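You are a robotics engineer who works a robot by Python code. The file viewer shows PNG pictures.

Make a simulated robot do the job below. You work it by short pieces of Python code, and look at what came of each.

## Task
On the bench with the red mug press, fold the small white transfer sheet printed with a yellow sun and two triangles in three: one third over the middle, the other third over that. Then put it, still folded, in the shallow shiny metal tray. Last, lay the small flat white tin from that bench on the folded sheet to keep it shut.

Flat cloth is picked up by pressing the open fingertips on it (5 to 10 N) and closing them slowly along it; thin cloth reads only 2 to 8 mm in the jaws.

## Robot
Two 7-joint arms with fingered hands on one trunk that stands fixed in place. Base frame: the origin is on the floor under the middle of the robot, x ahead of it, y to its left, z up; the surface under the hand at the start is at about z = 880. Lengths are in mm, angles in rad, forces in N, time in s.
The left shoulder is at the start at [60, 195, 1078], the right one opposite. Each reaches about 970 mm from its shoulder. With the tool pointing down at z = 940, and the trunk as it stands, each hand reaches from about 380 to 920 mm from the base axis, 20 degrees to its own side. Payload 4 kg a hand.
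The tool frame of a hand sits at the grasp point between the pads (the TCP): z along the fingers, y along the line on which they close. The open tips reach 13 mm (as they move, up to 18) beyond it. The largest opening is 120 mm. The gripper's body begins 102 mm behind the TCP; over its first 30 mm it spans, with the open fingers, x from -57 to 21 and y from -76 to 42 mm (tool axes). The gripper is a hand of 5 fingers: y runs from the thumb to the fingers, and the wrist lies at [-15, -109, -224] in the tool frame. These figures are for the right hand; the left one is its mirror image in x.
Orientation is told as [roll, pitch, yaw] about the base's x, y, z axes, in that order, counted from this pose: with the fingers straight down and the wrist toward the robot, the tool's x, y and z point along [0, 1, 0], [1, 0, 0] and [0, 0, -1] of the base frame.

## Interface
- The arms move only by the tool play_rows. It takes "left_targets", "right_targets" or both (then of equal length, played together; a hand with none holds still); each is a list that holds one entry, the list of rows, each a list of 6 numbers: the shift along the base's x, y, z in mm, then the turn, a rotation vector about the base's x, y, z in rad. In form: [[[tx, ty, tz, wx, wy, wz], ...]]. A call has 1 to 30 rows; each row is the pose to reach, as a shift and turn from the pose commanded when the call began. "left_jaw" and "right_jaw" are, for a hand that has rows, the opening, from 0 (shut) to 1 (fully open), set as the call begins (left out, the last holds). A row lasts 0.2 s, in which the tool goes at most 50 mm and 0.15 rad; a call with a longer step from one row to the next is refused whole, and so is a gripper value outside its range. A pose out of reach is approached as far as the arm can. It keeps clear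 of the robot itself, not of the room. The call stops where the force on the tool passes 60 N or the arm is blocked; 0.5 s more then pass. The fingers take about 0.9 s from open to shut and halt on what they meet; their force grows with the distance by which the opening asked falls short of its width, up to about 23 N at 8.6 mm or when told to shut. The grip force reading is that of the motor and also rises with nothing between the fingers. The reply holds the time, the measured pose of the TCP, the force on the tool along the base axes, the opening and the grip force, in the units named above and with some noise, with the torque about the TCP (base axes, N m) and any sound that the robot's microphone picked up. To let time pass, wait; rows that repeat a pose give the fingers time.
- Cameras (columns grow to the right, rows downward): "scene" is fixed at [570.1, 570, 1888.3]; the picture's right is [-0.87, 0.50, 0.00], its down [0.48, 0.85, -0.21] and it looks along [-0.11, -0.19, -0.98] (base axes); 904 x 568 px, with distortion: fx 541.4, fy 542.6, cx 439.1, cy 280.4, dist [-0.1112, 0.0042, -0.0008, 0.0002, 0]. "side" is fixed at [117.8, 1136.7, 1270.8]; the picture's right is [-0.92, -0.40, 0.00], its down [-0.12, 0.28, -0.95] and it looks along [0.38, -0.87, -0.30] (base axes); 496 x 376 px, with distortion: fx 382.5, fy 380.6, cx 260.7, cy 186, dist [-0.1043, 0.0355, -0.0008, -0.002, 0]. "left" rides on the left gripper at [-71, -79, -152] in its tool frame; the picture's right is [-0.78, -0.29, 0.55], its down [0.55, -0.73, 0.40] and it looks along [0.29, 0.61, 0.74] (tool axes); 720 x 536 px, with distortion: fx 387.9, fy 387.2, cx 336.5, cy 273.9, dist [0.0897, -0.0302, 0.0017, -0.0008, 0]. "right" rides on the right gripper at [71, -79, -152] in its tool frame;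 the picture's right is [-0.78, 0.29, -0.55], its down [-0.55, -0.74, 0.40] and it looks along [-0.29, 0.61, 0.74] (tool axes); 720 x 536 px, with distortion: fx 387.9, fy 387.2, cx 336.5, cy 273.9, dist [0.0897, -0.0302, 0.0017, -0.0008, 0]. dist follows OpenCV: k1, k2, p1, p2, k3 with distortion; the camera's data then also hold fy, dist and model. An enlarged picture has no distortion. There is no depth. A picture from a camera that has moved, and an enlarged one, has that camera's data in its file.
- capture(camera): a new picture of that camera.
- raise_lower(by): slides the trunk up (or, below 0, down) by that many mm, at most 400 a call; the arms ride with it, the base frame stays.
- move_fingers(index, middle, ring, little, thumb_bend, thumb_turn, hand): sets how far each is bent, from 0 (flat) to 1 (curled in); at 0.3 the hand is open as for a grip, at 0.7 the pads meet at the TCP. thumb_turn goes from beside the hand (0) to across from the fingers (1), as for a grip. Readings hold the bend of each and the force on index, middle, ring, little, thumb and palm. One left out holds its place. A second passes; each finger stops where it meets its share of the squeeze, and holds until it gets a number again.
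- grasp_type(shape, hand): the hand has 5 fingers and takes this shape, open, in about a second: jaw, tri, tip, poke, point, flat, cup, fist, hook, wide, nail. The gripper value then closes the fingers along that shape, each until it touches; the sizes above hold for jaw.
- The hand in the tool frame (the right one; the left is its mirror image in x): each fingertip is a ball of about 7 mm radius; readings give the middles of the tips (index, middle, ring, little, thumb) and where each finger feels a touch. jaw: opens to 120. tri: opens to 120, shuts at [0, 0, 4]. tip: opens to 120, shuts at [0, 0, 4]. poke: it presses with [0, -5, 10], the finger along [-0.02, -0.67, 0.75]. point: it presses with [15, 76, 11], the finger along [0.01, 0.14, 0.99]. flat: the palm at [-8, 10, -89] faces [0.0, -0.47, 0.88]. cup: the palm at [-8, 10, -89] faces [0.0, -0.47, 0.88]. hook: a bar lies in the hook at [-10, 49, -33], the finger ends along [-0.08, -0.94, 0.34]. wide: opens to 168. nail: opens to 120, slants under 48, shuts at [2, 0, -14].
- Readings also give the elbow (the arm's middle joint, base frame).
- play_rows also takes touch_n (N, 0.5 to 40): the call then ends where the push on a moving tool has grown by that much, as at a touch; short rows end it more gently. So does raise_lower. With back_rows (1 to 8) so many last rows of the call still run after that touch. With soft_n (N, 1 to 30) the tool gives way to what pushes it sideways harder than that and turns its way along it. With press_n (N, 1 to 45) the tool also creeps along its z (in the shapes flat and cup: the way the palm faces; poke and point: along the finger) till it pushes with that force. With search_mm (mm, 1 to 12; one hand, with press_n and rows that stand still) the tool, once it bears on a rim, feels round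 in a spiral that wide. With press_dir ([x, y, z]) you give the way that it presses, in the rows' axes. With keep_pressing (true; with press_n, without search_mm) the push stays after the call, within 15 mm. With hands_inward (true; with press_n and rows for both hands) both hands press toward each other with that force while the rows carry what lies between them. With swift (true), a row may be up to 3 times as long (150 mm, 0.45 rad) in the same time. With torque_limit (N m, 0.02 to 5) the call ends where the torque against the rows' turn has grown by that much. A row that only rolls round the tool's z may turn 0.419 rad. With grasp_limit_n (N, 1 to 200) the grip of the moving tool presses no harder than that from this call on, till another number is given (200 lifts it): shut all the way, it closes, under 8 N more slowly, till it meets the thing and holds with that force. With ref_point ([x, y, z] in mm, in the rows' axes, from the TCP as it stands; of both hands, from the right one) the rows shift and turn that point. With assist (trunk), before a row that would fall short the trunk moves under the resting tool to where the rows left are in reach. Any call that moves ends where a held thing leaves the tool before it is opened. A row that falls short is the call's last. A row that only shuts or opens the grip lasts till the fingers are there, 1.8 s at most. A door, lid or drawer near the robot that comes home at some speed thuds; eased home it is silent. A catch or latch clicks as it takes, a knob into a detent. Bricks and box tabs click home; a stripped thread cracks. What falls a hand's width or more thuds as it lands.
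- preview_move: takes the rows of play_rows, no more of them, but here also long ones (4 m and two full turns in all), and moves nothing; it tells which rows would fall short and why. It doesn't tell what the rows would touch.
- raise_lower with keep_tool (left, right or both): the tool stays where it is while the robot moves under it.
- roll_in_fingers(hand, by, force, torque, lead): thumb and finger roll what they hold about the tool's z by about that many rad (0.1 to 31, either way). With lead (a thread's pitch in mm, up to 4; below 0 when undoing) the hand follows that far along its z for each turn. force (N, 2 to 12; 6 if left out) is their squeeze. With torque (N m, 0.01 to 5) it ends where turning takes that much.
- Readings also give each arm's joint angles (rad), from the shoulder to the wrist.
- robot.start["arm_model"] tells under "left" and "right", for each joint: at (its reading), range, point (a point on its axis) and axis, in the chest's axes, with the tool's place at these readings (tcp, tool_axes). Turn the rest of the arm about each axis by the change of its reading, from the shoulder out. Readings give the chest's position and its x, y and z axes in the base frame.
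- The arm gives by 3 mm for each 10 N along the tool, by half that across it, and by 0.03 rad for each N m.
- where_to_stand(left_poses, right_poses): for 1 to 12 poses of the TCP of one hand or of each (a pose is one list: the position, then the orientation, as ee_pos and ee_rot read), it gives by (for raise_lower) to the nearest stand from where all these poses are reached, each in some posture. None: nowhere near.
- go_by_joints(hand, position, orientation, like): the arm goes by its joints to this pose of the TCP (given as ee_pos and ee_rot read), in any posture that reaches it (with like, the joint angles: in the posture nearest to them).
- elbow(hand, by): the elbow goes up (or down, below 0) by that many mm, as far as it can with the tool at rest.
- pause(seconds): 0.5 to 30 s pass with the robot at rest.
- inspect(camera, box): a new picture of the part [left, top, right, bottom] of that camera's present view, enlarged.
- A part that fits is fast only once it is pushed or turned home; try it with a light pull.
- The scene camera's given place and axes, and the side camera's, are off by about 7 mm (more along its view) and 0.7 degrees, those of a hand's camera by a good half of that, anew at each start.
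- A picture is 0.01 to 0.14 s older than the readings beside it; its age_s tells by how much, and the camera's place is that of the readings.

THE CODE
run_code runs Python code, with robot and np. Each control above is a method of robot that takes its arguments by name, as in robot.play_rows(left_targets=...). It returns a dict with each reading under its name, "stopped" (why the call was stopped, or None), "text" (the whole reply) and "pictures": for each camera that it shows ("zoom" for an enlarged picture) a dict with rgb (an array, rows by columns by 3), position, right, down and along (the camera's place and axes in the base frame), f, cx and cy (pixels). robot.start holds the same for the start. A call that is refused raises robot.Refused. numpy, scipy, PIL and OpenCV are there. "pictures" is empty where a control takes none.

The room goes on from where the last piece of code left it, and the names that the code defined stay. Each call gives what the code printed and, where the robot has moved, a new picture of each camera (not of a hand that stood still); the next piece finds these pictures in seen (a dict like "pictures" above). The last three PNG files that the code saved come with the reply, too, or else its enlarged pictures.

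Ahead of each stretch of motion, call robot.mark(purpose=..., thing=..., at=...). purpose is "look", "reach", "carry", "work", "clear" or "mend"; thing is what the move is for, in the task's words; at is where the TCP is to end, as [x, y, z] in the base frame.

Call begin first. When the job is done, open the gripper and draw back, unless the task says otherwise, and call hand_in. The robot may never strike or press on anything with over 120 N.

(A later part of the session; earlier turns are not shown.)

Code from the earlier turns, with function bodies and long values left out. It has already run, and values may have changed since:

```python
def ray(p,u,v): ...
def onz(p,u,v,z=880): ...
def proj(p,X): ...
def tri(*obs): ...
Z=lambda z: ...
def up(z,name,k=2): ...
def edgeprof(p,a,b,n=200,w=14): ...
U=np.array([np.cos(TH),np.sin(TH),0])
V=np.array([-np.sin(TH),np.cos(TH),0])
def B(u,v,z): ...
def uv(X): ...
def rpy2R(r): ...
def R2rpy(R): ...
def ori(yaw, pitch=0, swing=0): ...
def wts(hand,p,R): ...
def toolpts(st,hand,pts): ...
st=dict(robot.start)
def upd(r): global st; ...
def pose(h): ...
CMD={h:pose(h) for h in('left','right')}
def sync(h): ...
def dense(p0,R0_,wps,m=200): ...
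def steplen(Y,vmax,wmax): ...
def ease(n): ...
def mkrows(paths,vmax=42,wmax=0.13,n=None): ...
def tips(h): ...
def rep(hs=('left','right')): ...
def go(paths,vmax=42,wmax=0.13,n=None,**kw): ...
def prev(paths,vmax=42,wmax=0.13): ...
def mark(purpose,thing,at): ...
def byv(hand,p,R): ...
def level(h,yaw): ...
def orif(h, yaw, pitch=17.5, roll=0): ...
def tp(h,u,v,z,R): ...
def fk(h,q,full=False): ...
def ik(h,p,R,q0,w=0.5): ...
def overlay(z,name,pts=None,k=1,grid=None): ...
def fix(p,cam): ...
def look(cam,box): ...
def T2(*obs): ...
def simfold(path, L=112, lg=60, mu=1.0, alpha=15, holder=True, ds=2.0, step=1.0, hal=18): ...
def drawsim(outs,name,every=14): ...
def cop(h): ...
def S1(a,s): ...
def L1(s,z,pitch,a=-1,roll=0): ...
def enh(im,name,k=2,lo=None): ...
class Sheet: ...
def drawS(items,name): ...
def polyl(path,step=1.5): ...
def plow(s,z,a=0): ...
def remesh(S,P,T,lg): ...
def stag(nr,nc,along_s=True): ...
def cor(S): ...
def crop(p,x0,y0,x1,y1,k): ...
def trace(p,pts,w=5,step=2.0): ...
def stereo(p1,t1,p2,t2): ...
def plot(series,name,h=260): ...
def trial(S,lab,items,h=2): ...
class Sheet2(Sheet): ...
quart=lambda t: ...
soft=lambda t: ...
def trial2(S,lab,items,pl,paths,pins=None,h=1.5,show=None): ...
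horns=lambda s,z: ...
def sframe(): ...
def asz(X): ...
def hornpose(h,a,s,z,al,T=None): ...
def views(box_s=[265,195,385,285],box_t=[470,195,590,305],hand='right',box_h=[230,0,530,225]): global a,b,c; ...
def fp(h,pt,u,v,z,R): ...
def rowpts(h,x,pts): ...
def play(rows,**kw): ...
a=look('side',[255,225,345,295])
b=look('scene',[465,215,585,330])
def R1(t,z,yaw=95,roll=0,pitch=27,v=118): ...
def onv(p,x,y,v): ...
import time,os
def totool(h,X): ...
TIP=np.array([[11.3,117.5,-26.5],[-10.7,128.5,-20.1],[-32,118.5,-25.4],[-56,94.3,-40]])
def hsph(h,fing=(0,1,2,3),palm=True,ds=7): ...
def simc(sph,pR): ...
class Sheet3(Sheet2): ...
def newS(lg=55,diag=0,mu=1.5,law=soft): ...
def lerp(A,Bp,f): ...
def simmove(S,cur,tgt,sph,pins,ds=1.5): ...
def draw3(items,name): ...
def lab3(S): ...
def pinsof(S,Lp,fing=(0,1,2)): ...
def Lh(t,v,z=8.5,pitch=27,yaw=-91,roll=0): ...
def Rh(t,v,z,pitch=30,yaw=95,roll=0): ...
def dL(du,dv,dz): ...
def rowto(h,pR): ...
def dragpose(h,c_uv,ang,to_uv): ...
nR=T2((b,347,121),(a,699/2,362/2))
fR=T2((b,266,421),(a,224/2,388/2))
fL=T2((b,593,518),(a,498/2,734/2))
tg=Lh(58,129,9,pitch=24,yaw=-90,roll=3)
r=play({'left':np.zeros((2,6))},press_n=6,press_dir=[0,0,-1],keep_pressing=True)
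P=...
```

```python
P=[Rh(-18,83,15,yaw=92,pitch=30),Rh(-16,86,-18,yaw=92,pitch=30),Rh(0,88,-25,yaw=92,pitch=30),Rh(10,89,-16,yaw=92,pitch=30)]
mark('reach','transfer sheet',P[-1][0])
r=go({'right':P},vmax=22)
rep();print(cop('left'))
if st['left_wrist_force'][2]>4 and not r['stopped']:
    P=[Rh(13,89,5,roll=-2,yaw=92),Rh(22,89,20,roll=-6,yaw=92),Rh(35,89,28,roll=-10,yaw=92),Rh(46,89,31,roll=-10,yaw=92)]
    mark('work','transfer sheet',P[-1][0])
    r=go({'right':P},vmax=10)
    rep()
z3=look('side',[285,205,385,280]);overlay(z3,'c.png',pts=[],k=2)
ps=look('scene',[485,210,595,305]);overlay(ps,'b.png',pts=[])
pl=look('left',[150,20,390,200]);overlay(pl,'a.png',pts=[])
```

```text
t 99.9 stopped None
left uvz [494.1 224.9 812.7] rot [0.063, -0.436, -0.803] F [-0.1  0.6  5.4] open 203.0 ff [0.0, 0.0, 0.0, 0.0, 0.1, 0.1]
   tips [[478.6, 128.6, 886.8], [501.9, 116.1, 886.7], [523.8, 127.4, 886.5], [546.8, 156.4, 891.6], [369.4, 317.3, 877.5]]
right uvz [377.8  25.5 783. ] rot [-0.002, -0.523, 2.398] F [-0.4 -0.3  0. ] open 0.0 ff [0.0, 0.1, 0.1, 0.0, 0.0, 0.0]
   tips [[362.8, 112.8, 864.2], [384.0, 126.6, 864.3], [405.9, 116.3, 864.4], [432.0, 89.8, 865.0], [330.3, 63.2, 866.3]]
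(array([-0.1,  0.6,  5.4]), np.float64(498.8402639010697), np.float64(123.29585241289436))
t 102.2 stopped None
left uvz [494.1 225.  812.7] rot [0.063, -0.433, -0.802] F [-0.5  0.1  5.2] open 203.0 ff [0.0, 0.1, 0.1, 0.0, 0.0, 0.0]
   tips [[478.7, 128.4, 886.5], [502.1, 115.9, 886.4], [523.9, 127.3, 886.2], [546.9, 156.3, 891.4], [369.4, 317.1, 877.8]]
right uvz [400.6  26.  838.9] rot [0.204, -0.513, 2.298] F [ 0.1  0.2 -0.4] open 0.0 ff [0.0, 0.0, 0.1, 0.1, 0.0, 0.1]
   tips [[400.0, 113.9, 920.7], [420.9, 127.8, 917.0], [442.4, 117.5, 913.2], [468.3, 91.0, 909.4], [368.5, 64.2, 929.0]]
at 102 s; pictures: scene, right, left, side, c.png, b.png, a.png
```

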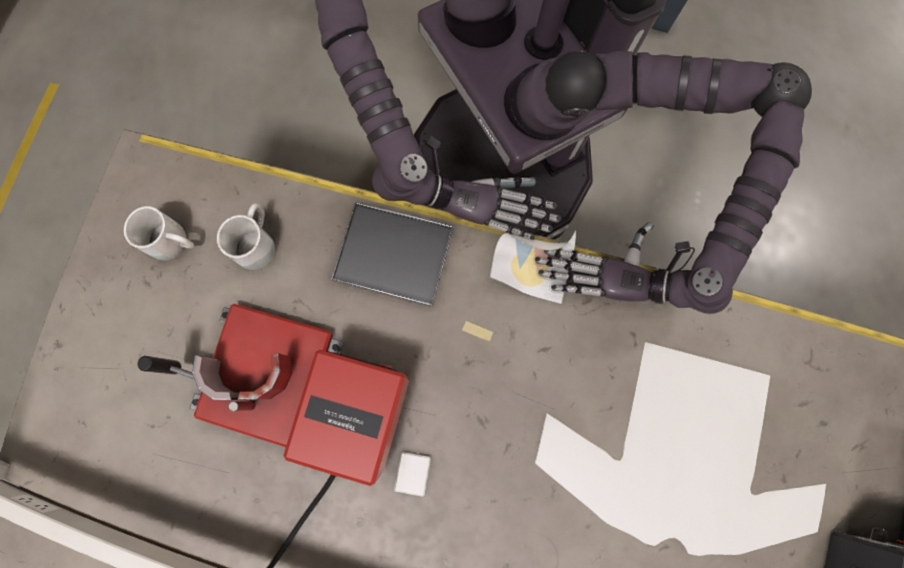

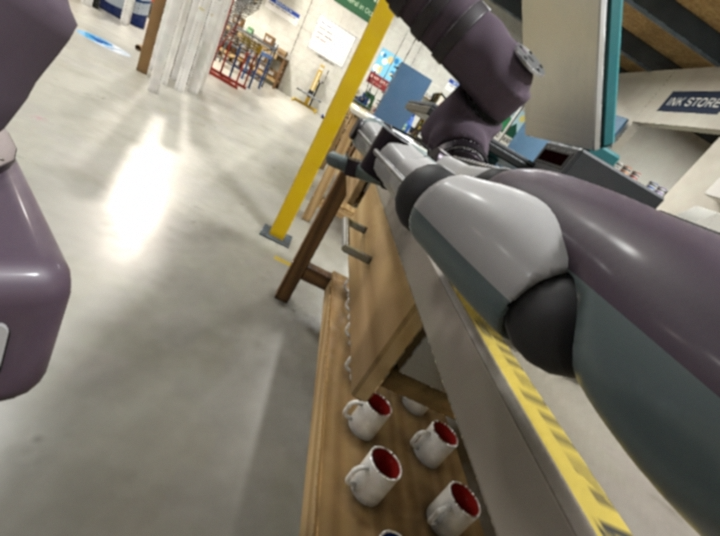

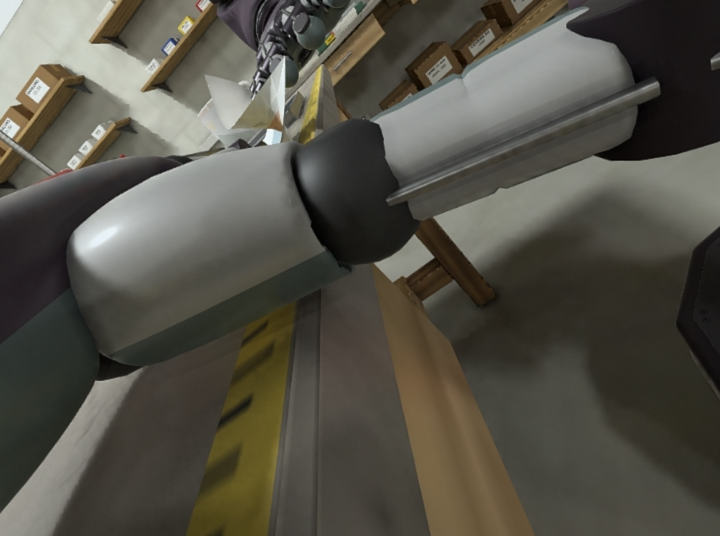

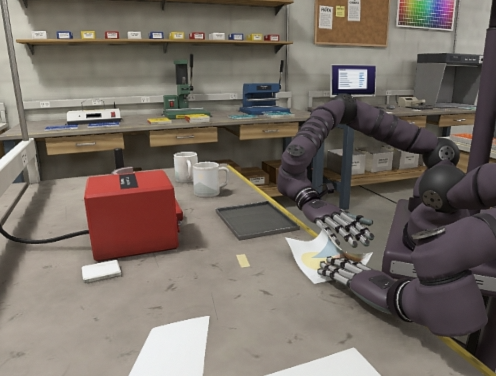

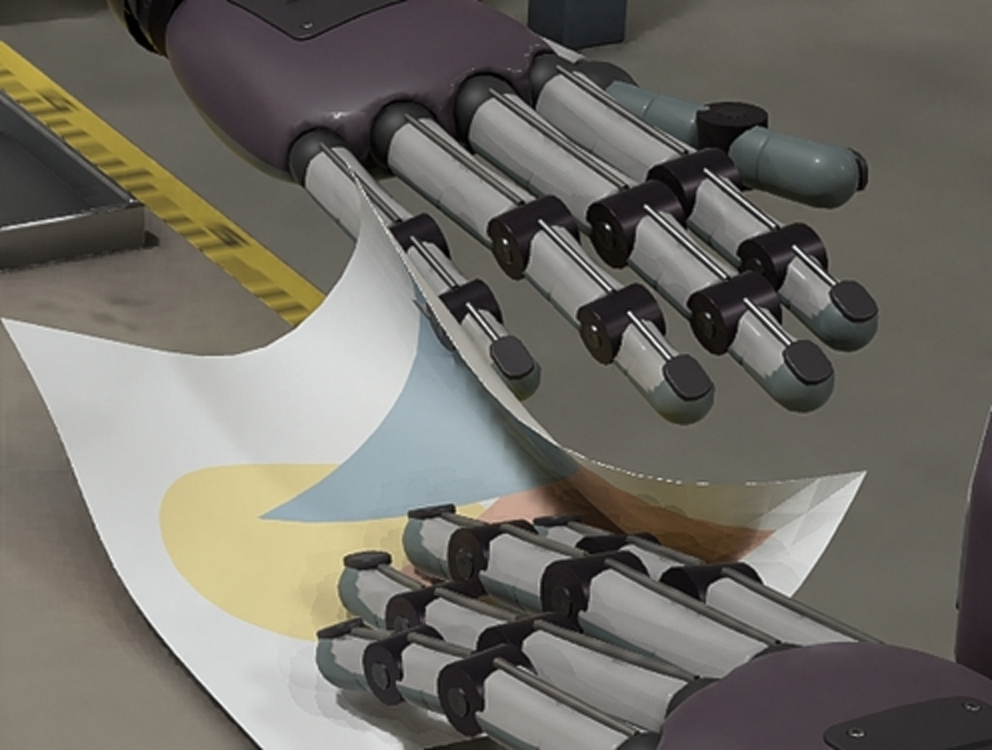

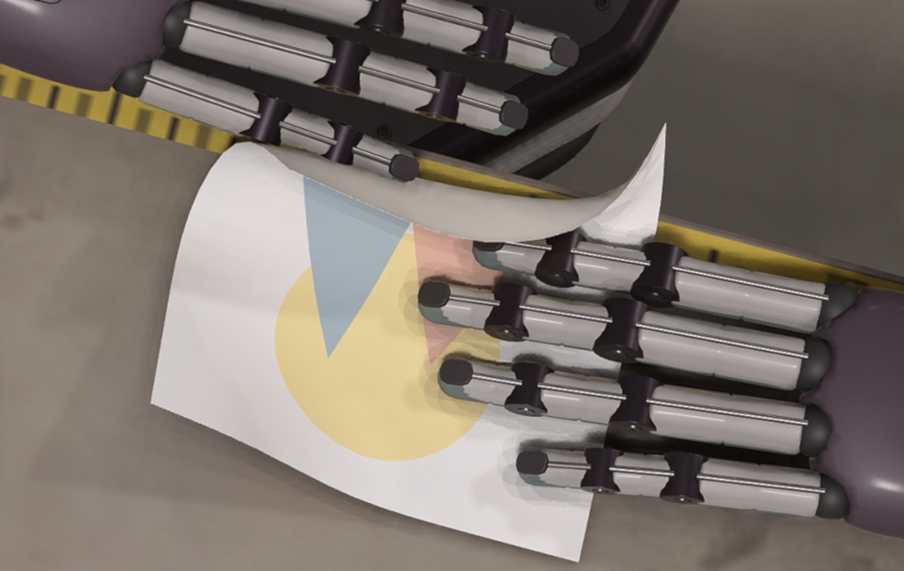

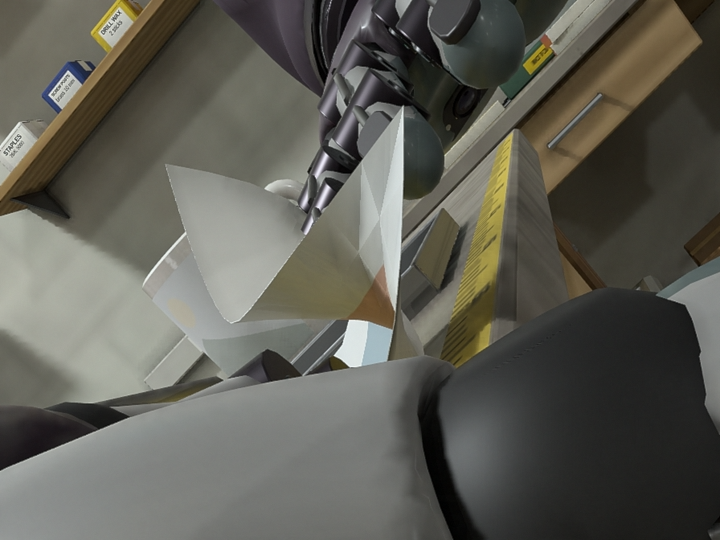

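```python
ts=trace(ps,[(268,150),(300,173),(360,198),(412,222),(470,238),(520,240),(570,229),(610,204),(640,165),(664,127)],w=5)
tz=trace(z3,np.array([(353,172),(378,220),(410,275),(445,335),(490,390),(540,435),(590,461),(660,477),(730,484),(800,481),(863,472)])/2,w=2.5,step=1)
print(np.round(stereo(ps,ts[::18],z3,tz),1))
print('L',T2((ps,666,123),(z3,866/2,471/2)),'R',T2((pl,166,164),(z3,352/2,170/2)),'farR',T2((ps,151,403),(z3,2/2,318/2)))
print('loop back',[uv(onz(ps,*x,895)) for x in [(240,142),(330,160),(430,180),(520,196),(590,198)]])
```

```text
[[  nan   nan   nan]
 [  nan   nan   nan]
 [494.4  67.6 950.9]
 [494.4  78.8 945.2]
 [493.9  90.2 938.1]
 [492.9 101.8 930.9]
 [490.8 113.8 924.1]
 [486.9 125.5 918.1]
 [482.5 136.6 915.8]
 [476.6 146.6 915.6]
 [467.3 154.8 914.4]
 [457.4 160.3 915.2]
 [446.3 164.3 915.9]]
L (array([433.5, 168.2, 916.7]), [1.4, 1.4]) R (array([491.7,  62. , 951.2]), [1.1, 1.1]) farR (array([564. ,  33.3, 913.9]), [0.7, 0.7])
loop back [array([469. ,  40.4, 895. ]), array([467.2,  69.7, 895. ]), array([465.3, 102.3, 895. ]), array([462.9, 131.3, 895. ]), array([457.6, 153.1, 895. ])]
at 102 s; pictures: none, as the robot has not moved
```

```python
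SU0,SV0=422.5,31.
def Rr(t,v,z,pitch=26,yaw=50,roll=0): return fp('right',TIP[2],SU0+t,v,880.5+z,orif('right',yaw,pitch,roll))
for yw in (60,50):
    prev({'right':[Rh(30,89,25,yaw=92),Rr(5,110,-14,yaw=yw)]},vmax=150,wmax=.4)
t0=time.time();items=[]
sph={'right':hsph('right',(1,2,3),False),'left':hsph('left',(0,1),False)};sph['left'][:,3]-=1
for mu_ in (1.0,3.0):
  S=newS(mu=mu_,lg=65);Lp=Lh(58,111,pitch=24);pins=pinsof(S,Lp,(0,1,2));cur={'right':Rr(8,108,-14),'left':Lp}
  for k,(t_,z_,ro_,show) in enumerate([(9,5,0,0),(17,22,0,0),(32,31,0,0),(46,33,0,1),(60,29,0,1)]):
    C=simmove(S,cur,{'right':Rr(t_,108,z_,roll=ro_)},sph,pins)
    if show: items.append((f'mu{mu_} {t_},{z_} '+lab3(S),S.X.copy(),S.E,C))
  C=simmove(S,cur,{'right':Rr(58,102,25,roll=-35)},sph,pins);items.append(('roll '+lab3(S),S.X.copy(),S.E,C))
draw3(items,'a.png');print(time.time()-t0)
```

```text
2 every row is in reach
right fingertips at the last pose, as now bent (base frame): [[181.0, 367.0, 865.0], [200.0, 386.0, 864.0], [224.0, 380.0, 865.0], [255.0, 360.0, 868.0], [161.0, 311.0, 872.0]]
4 every row is in reach
right fingertips at the last pose, as now bent (base frame): [[180.0, 375.0, 865.0], [201.0, 390.0, 864.0], [224.0, 380.0, 865.0], [251.0, 354.0, 868.0], [150.0, 323.0, 872.0]]
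20.06567406654358
at 102 s; pictures: scene, side, a.png
```

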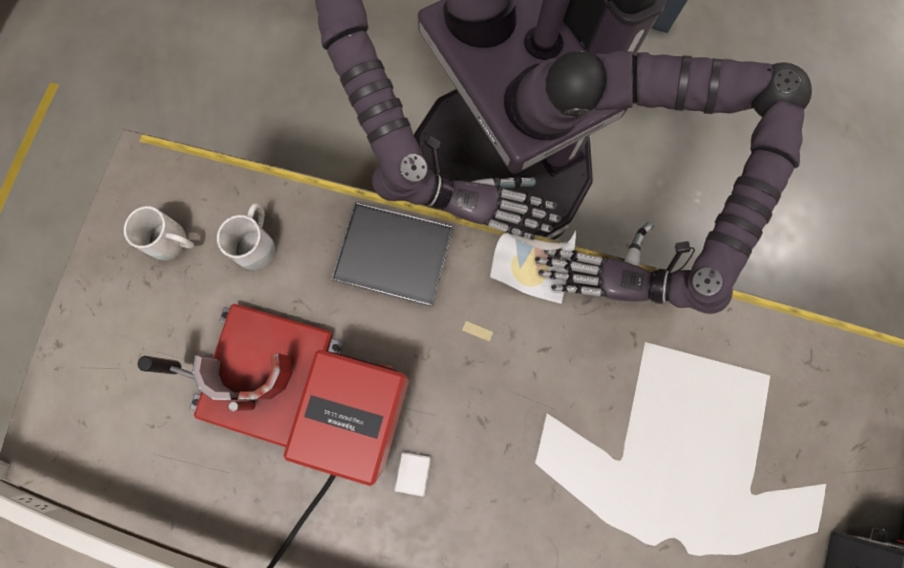

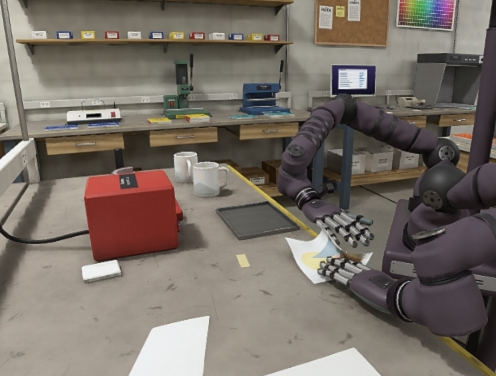

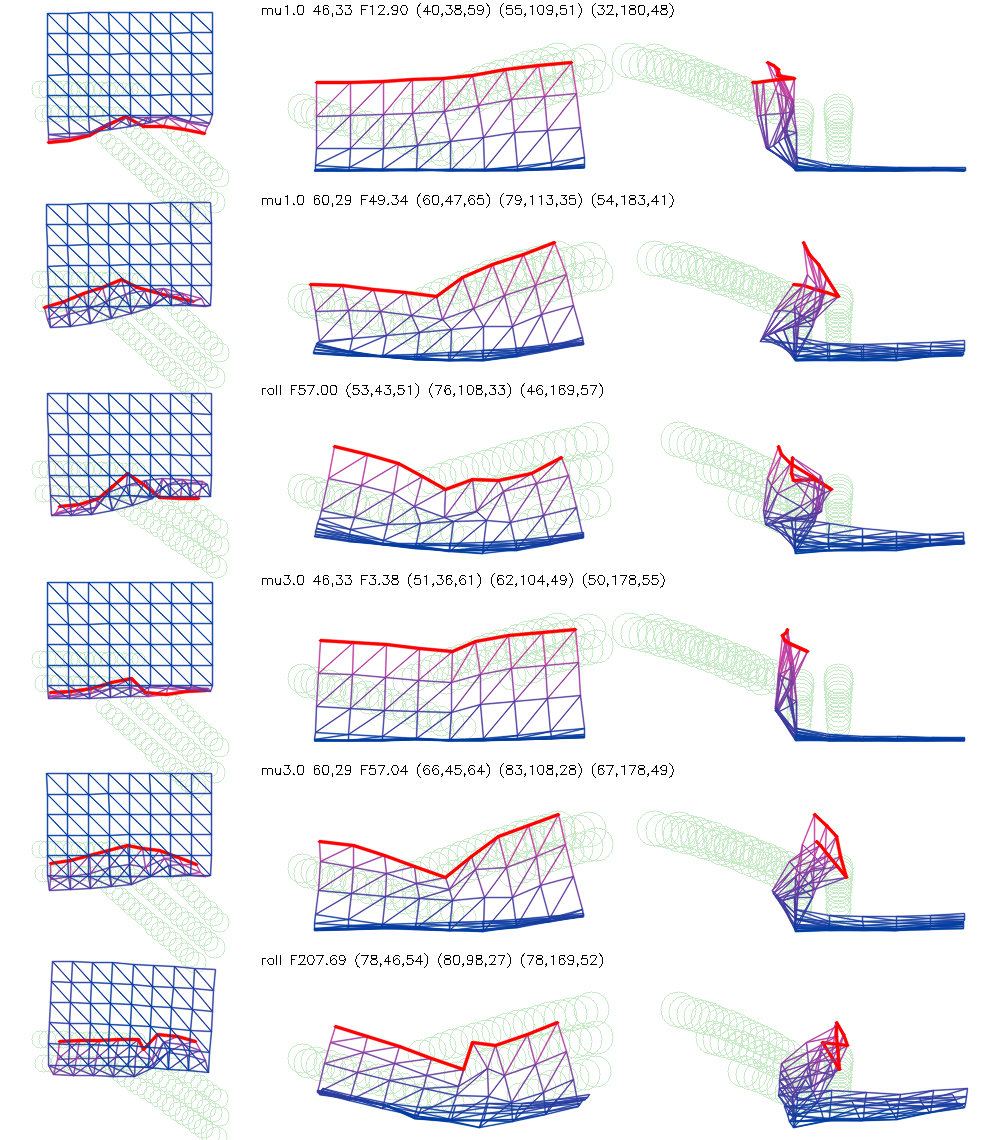

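```python
P=[Rh(33,92,29,roll=-9,yaw=93),Rh(18,97,18,roll=-5,yaw=94),Rh(9,102,0,roll=-1,yaw=95),Rh(8,104,-19,yaw=95)]
mark('mend','transfer sheet',P[-1][0])
r=go({'right':P},vmax=16)
sync('left')
P=[Lh(57,127,22,pitch=24,yaw=-90,roll=3),Lh(58,114,30,pitch=24,yaw=-91,roll=3),Lh(58,100,20,pitch=24,yaw=-91,roll=3)]
mark('reach','transfer sheet',P[-1][0])
r=go({'left':P},vmax=16)
if r['stopped']: r=go({'left':P[1:]},vmax=16)
rep()
views([265,195,385,285],[460,185,600,315],'left',[200,0,500,225])
```

```text
STOP: stopped in row 5 (left hand): the held thing left the tool; the commanded pose is now the measured one
t 106.4 stopped None
left uvz [493.6 196.6 827.8] rot [0.059, -0.419, -0.824] F [ 0.4  0.3 -0.5] open 202.4 ff [0.0, 0.0, 0.1, 0.1, 0.0, 0.0]
   tips [[476.4, 100.8, 898.7], [499.5, 87.5, 899.1], [521.3, 98.4, 896.9], [545.0, 125.6, 905.4], [371.3, 290.7, 894.6]]
right uvz [379.   39.7 779.9] rot [0.004, -0.523, 2.451] F [ 0.1 -0.1 -0.5] open 0.0 ff [0.0, 0.0, 0.1, 0.0, 0.0, 0.0]
   tips [[359.6, 126.0, 861.1], [380.0, 141.1, 861.2], [402.4, 132.0, 861.1], [429.9, 107.0, 861.6], [329.9, 74.7, 863.5]]
at 106 s; pictures: scene, right, left, side, a.png, b.png, c.png
```

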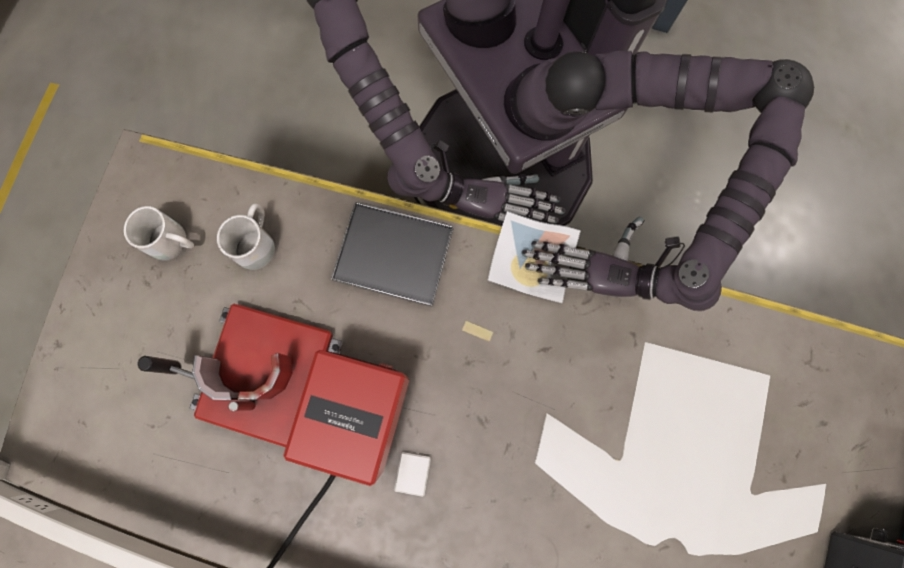

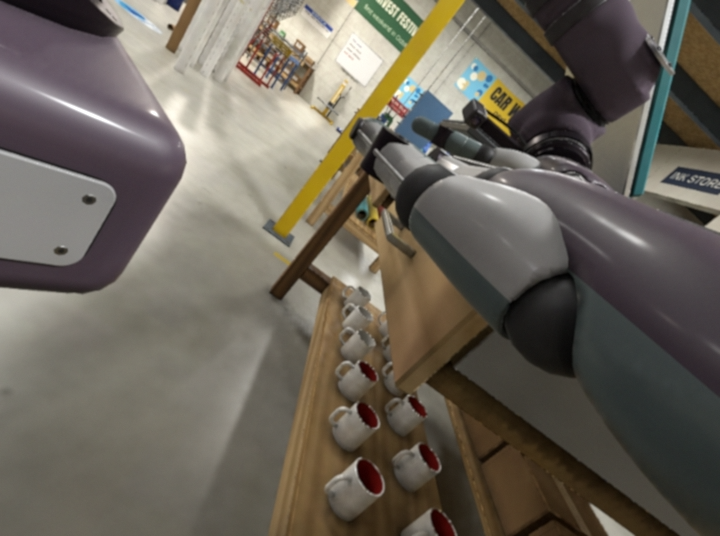

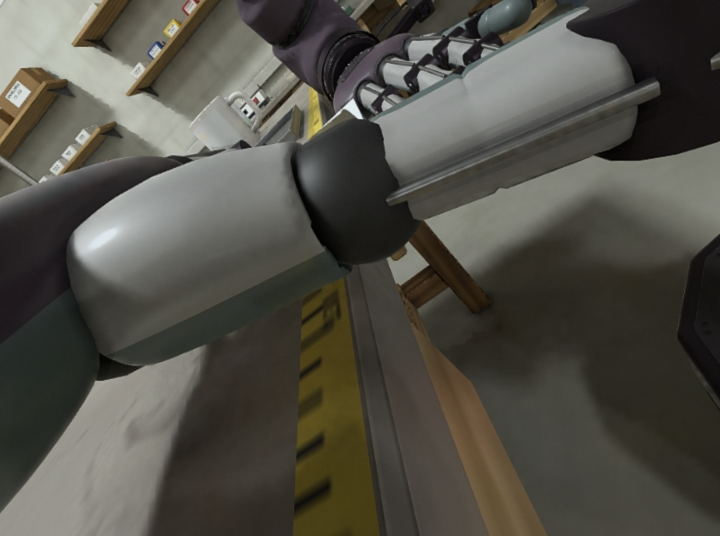

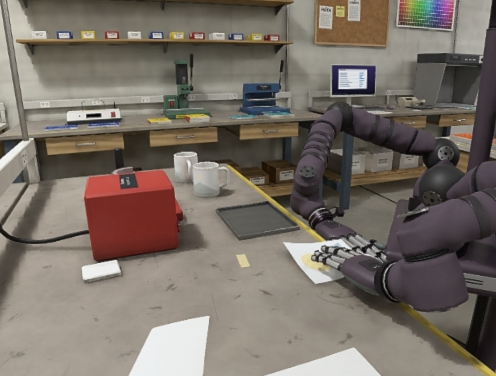

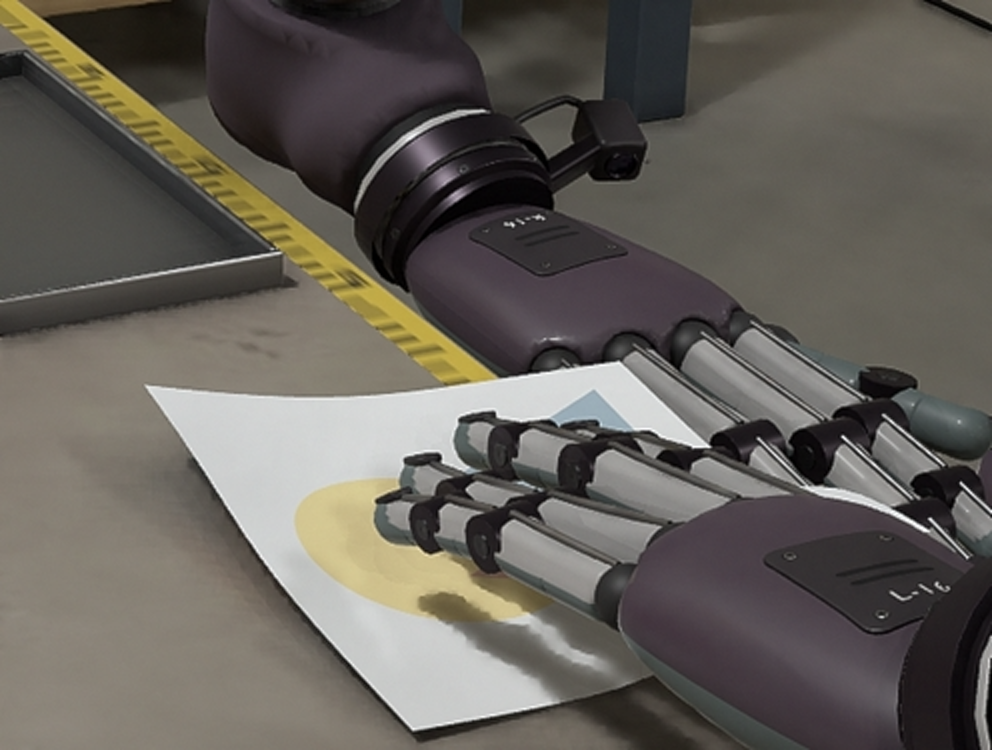

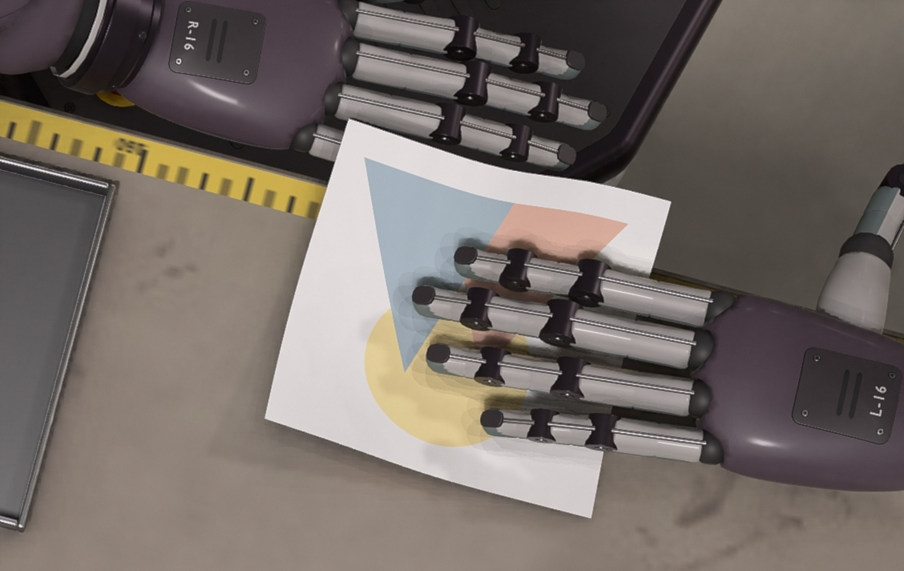

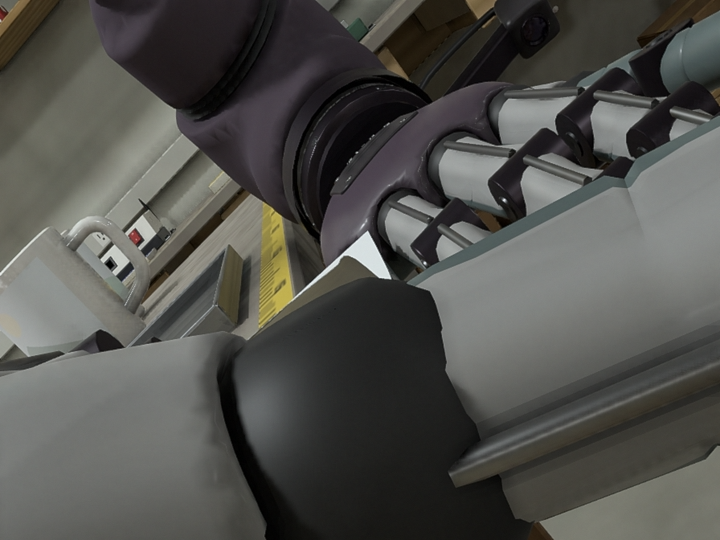

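```python
SU0=421.5
sync('left')
def shift(h,du,dv,dz): return (CMD[h][0]+du*U+dv*V+[0,0,dz],CMD[h][1])
tg=shift('left',3.5,0,-10.5)
mark('reach','transfer sheet',tg[0])
r=go({'left':[tg]},n=5,press_n=6,press_dir=[0,0,-1],keep_pressing=True)
rep(['left']);print(cop('left'))
if st['left_wrist_force'][2]>3:
    P=[Rh(10,106,-8,pitch=31),Rh(11,106,6,roll=-2,pitch=32),Rh(20,103,21,roll=-6,pitch=32),Rh(33,98,29,roll=-10,pitch=32),Rh(43,94,31,roll=-10,pitch=32)]
    mark('work','transfer sheet',P[-1][0])
    r=go({'right':P},vmax=10)
    rep()
z3=look('side',[285,205,385,280]);overlay(z3,'c.png',pts=[],k=2)
ps=look('scene',[485,210,595,305]);overlay(ps,'b.png',pts=[])
pl=look('left',[150,20,390,200]);overlay(pl,'a.png',pts=[])
```

```text
t 107.8 stopped None
left uvz [496.5 196.6 811.6] rot [0.062, -0.438, -0.829] F [-0.6  0.2  7. ] open 202.8 ff [0.0, 0.0, 0.0, 0.0, 0.1, 0.0]
   tips [[478.5, 101.5, 886.8], [500.1, 88.2, 885.6], [522.7, 98.8, 885.3], [547.4, 126.9, 890.6], [374.4, 292.5, 876.3]]
(array([-0.6,  0.2,  7. ]), np.float64(506.403612719647), np.float64(103.76488968149222))
t 110.3 stopped None
left uvz [496.6 196.5 811.2] rot [0.062, -0.44, -0.829] F [-0.8  1.3  5.6] open 202.9 ff [0.0, 0.0, 0.0, 0.0, 0.0, 0.1]
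   tips [[478.6, 101.5, 886.5], [500.4, 88.4, 886.7], [522.8, 98.8, 885.0], [547.6, 126.9, 890.3], [374.5, 292.4, 875.8]]
right uvz [397.5  32.  839.5] rot [0.206, -0.547, 2.345] F [-0.6  0.5  0.3] open 0.0 ff [0.0, 0.0, 0.0, 0.0, 0.1, 0.0]
   tips [[392.8, 116.9, 924.3], [413.0, 131.9, 921.0], [435.0, 122.8, 916.9], [460.3, 96.0, 910.5], [363.8, 65.6, 930.9]]
at 110 s; pictures: scene, right, left, side, c.png, b.png, a.png
```

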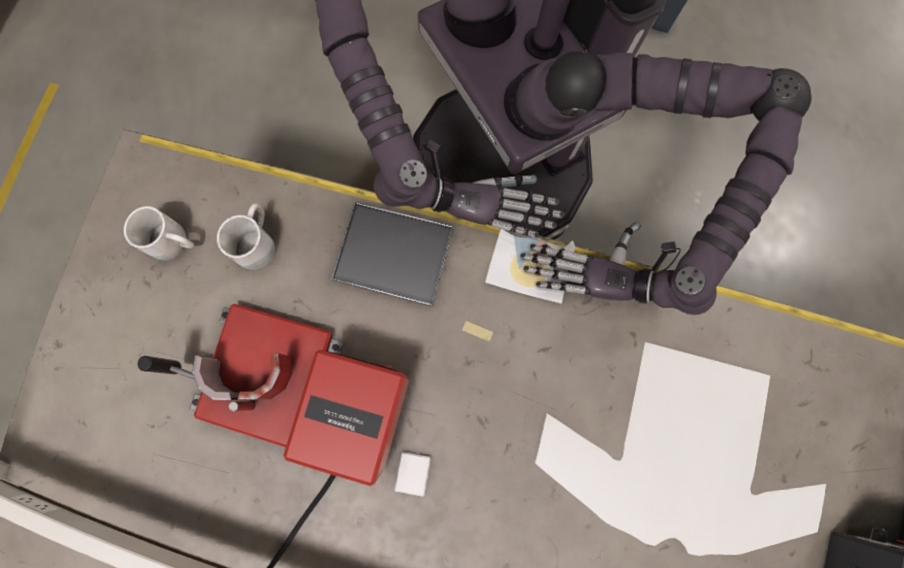

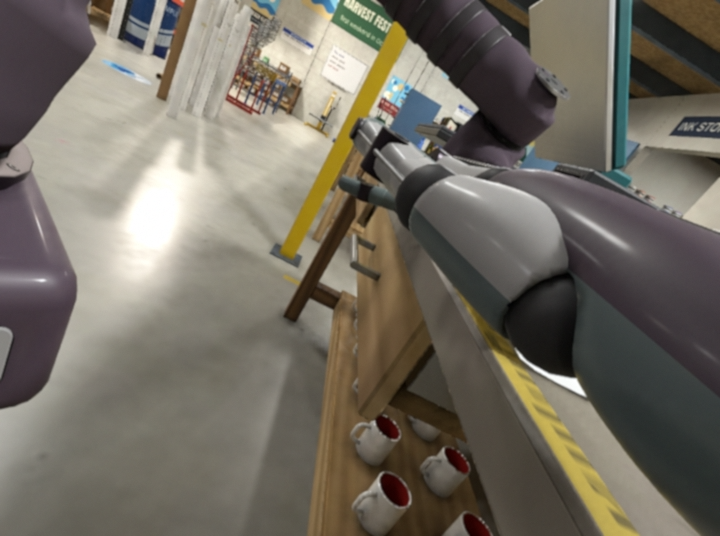

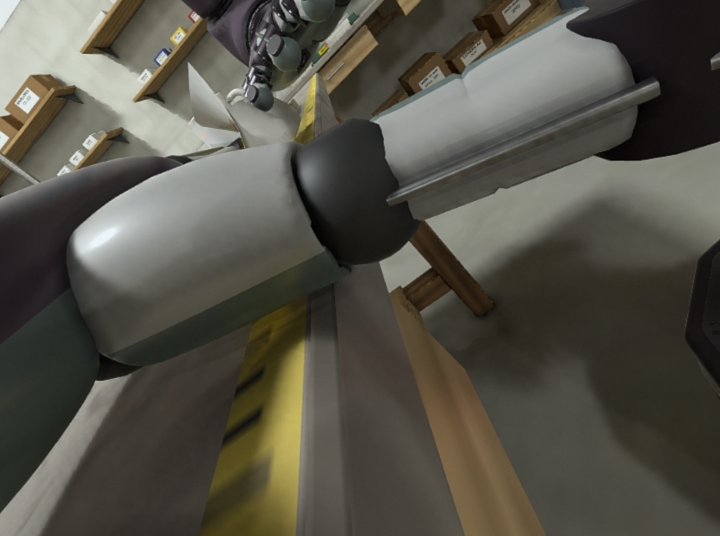

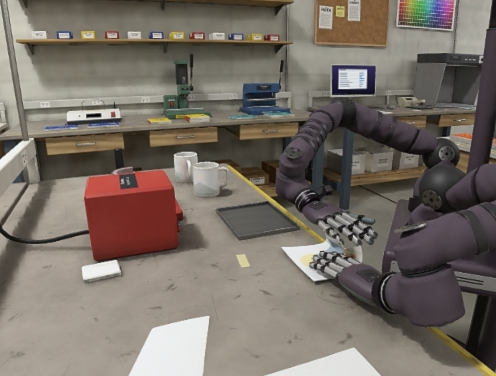

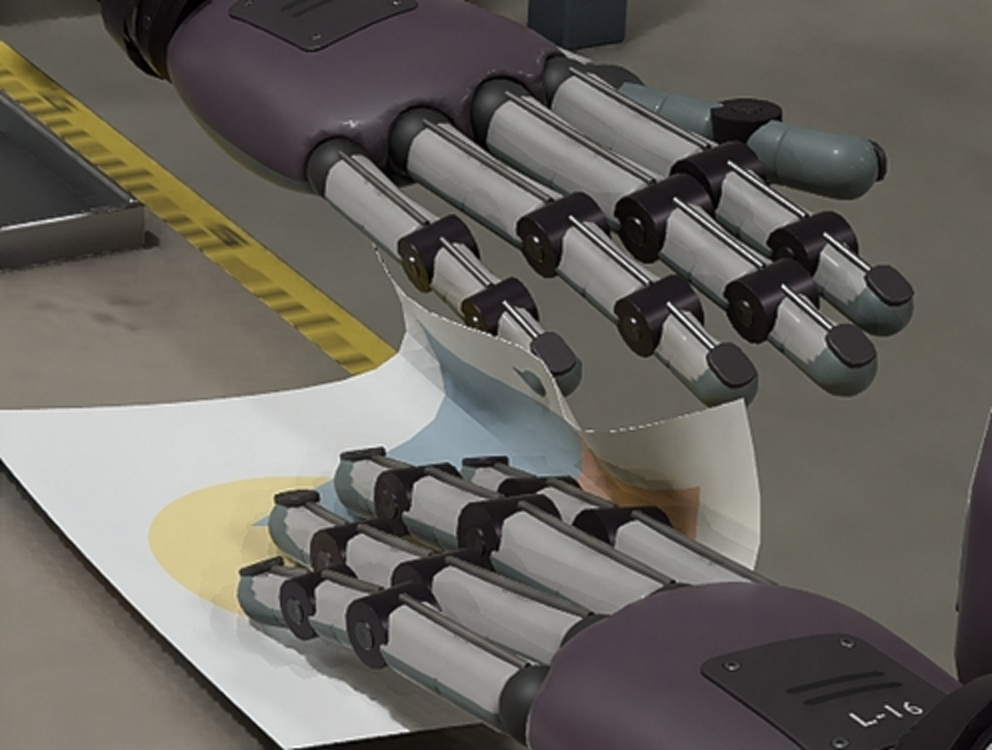

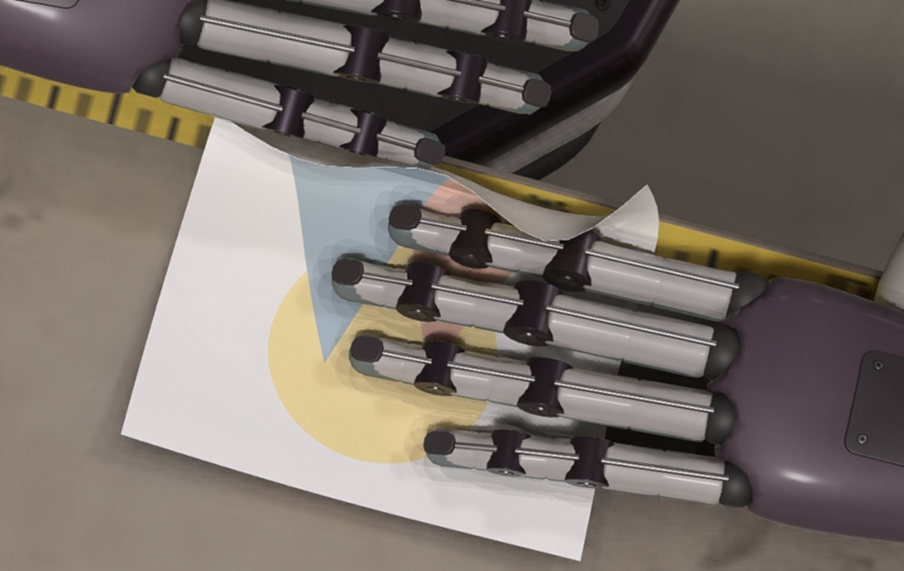

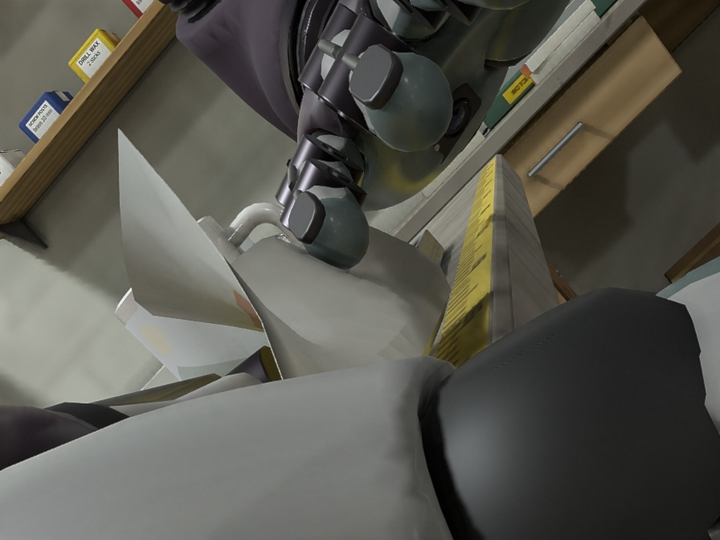

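```python
P=[Rh(53,87,31,roll=-11,pitch=31),Rh(61,79,28,roll=-12,pitch=30,yaw=94),Rh(63,73,24,roll=-13,pitch=29,yaw=93)]
mark('work','transfer sheet',P[-1][0])
r=go({'right':P},vmax=7)
rep()
z3=look('side',[295,210,375,270]);overlay(z3,'c.png',pts=[],k=2)
ps=look('scene',[490,215,590,280]);overlay(ps,'b.png',pts=[])
pl=look('left',[150,20,390,200]);overlay(pl,'a.png',pts=[])
```

```text
t 112.2 stopped None
left uvz [496.7 196.4 811.2] rot [0.062, -0.44, -0.829] F [-0.5  0.5  5.9] open 202.9 ff [0.0, 0.0, 0.0, 0.0, 0.0, 0.1]
   tips [[478.7, 101.4, 886.5], [500.5, 88.3, 886.7], [522.9, 98.8, 885.0], [547.6, 126.8, 890.3], [374.6, 292.4, 875.8]]
right uvz [414.7   7.4 839.2] rot [0.259, -0.496, 2.292] F [ 0.3 -0.6  0.7] open 0.0 ff [0.0, 0.0, 0.0, 0.1, 0.2, 0.0]
   tips [[416.3, 96.5, 919.8], [436.7, 110.7, 914.8], [458.2, 100.8, 910.1], [483.5, 74.7, 904.9], [386.3, 46.3, 930.3]]
at 112 s; pictures: scene, right, side, c.png, b.png, a.png
```

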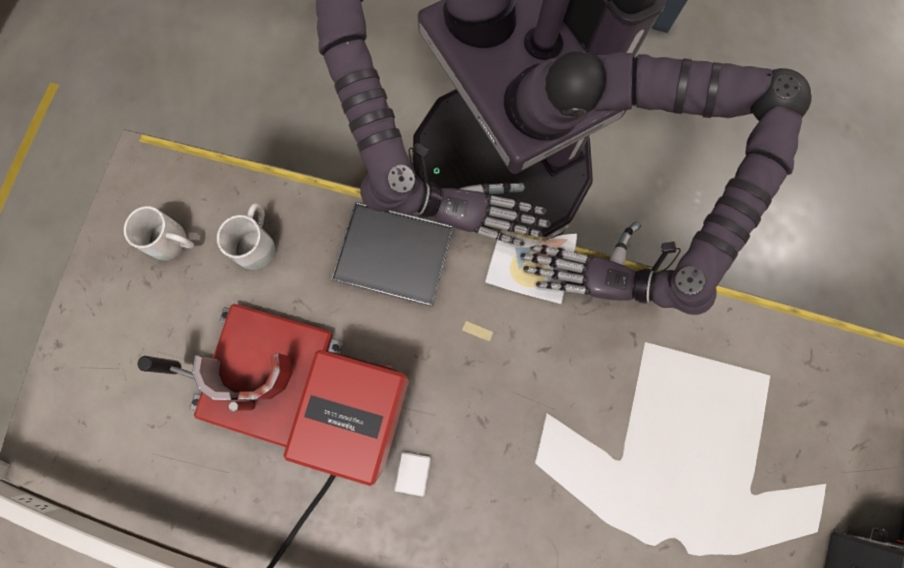

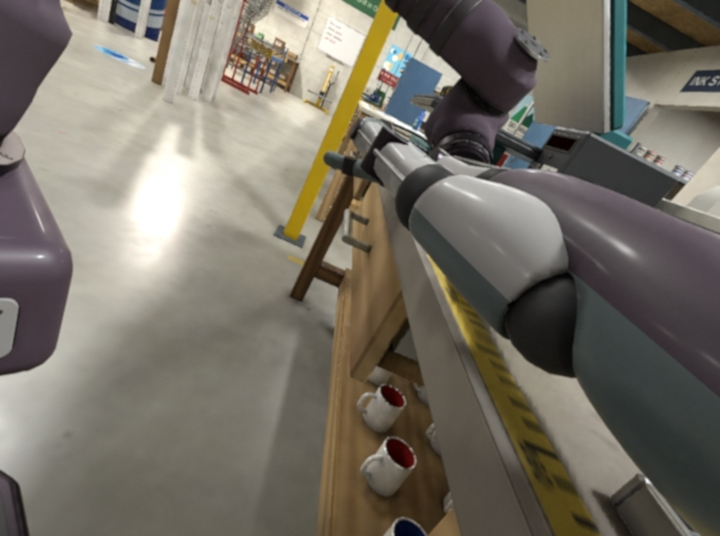

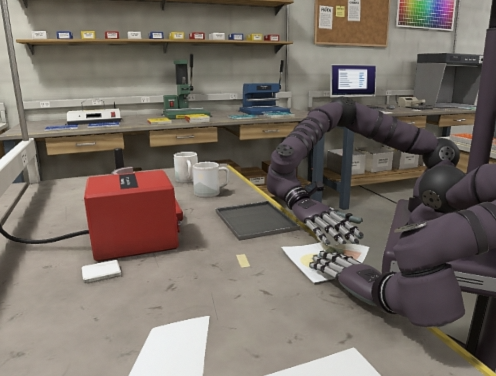

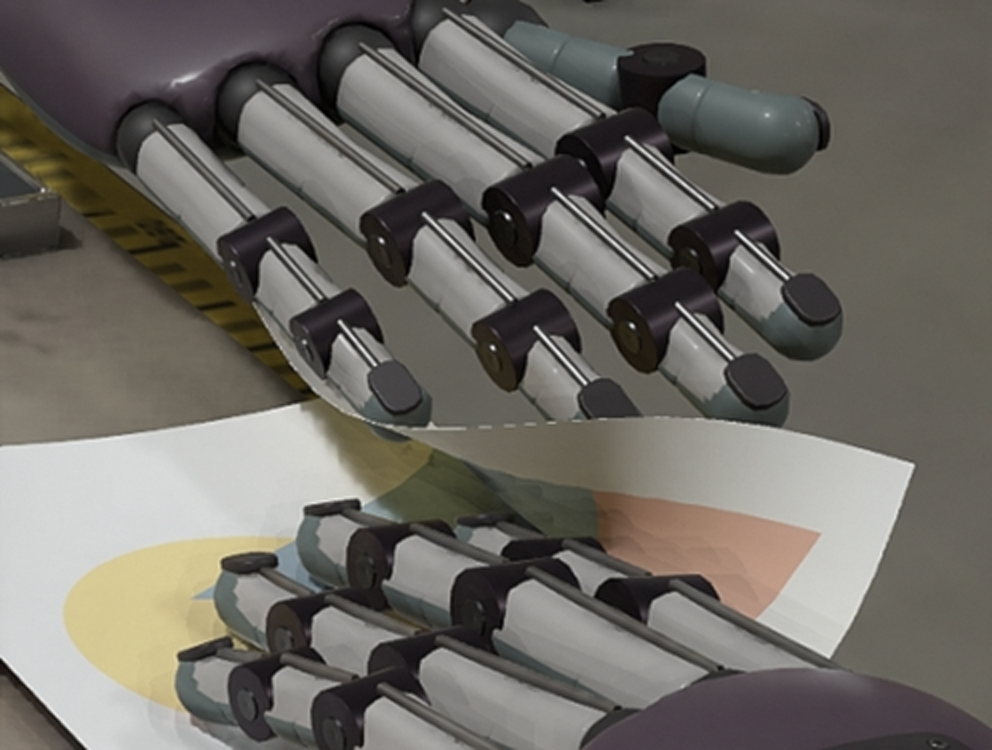

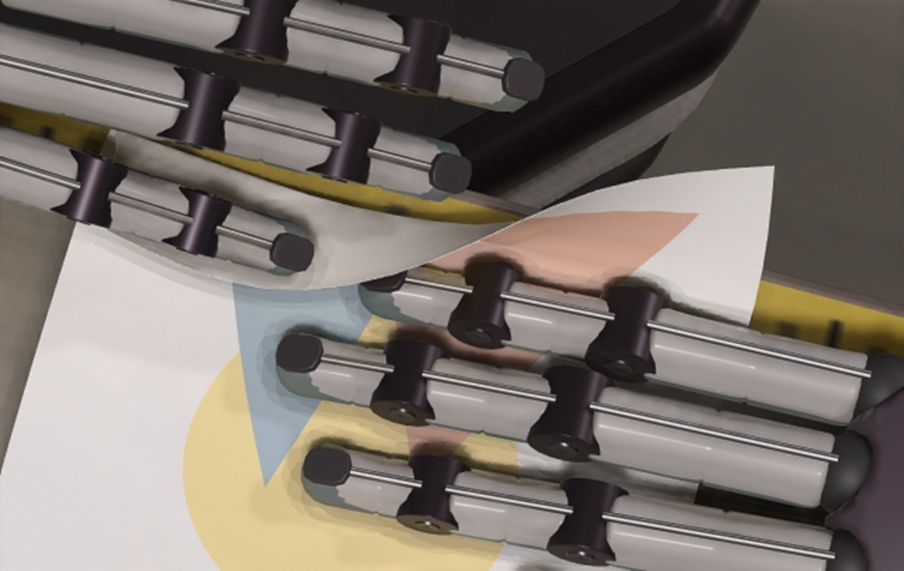

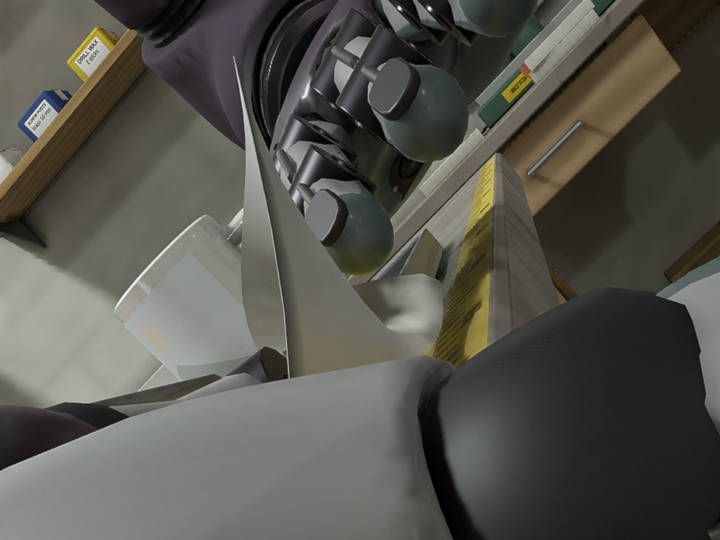

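```python
P=[Rh(64,71,16,roll=-18,pitch=26,yaw=91),Rh(65,69,9.5,roll=-22,pitch=24,yaw=88)]
mark('work','transfer sheet',P[-1][0])
r=go({'right':P},vmax=6)
rep(['right'])
r=play({'right':np.zeros((4,6))},press_n=8,press_dir=[0,0,-1],keep_pressing=True)
rep();print(cop('right'))
z3=look('side',[295,210,375,270]);overlay(z3,'c.png',pts=[],k=2)
ps=look('scene',[490,215,590,280]);overlay(ps,'b.png',pts=[])
pl=look('left',[150,20,390,200]);overlay(pl,'a.png',pts=[])
```

```text
t 113.7 stopped None
right uvz [404.2   3.8 842.5] rot [0.413, -0.39, 2.169] F [0.1 1.5 2.5] open 0.0 ff [0.1, 0.1, 0.1, 0.0, 0.0, 0.1]
   tips [[422.5, 99.0, 913.5], [442.6, 111.5, 904.3], [462.6, 99.9, 897.4], [485.6, 72.2, 892.9], [392.0, 51.8, 932.8]]
t 114.8 stopped None
left uvz [496.6 196.2 811.2] rot [0.06, -0.438, -0.827] F [-1.  -1.6  5.8] open 203.6 ff [0.2, 0.0, 0.0, 0.1, 0.1, 0.1]
   tips [[480.0, 101.0, 886.3], [500.7, 88.0, 886.5], [524.2, 98.4, 886.2], [547.8, 126.5, 890.1], [374.5, 291.9, 876.2]]
right uvz [403.3   5.6 840.1] rot [0.408, -0.392, 2.174] F [-0.6  3.4  5.2] open 0.0 ff [0.1, 0.1, 0.0, 0.0, 0.0, 0.0]
   tips [[420.9, 100.7, 911.3], [441.0, 113.3, 902.2], [461.1, 101.8, 895.4], [484.4, 72.5, 890.4], [390.5, 53.5, 930.4]]
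(array([-0.6,  3.4,  5.2]), np.float64(479.15187278080117), np.float64(62.90530711094176))
at 115 s; pictures: scene, right, side, c.png, b.png, a.png
```

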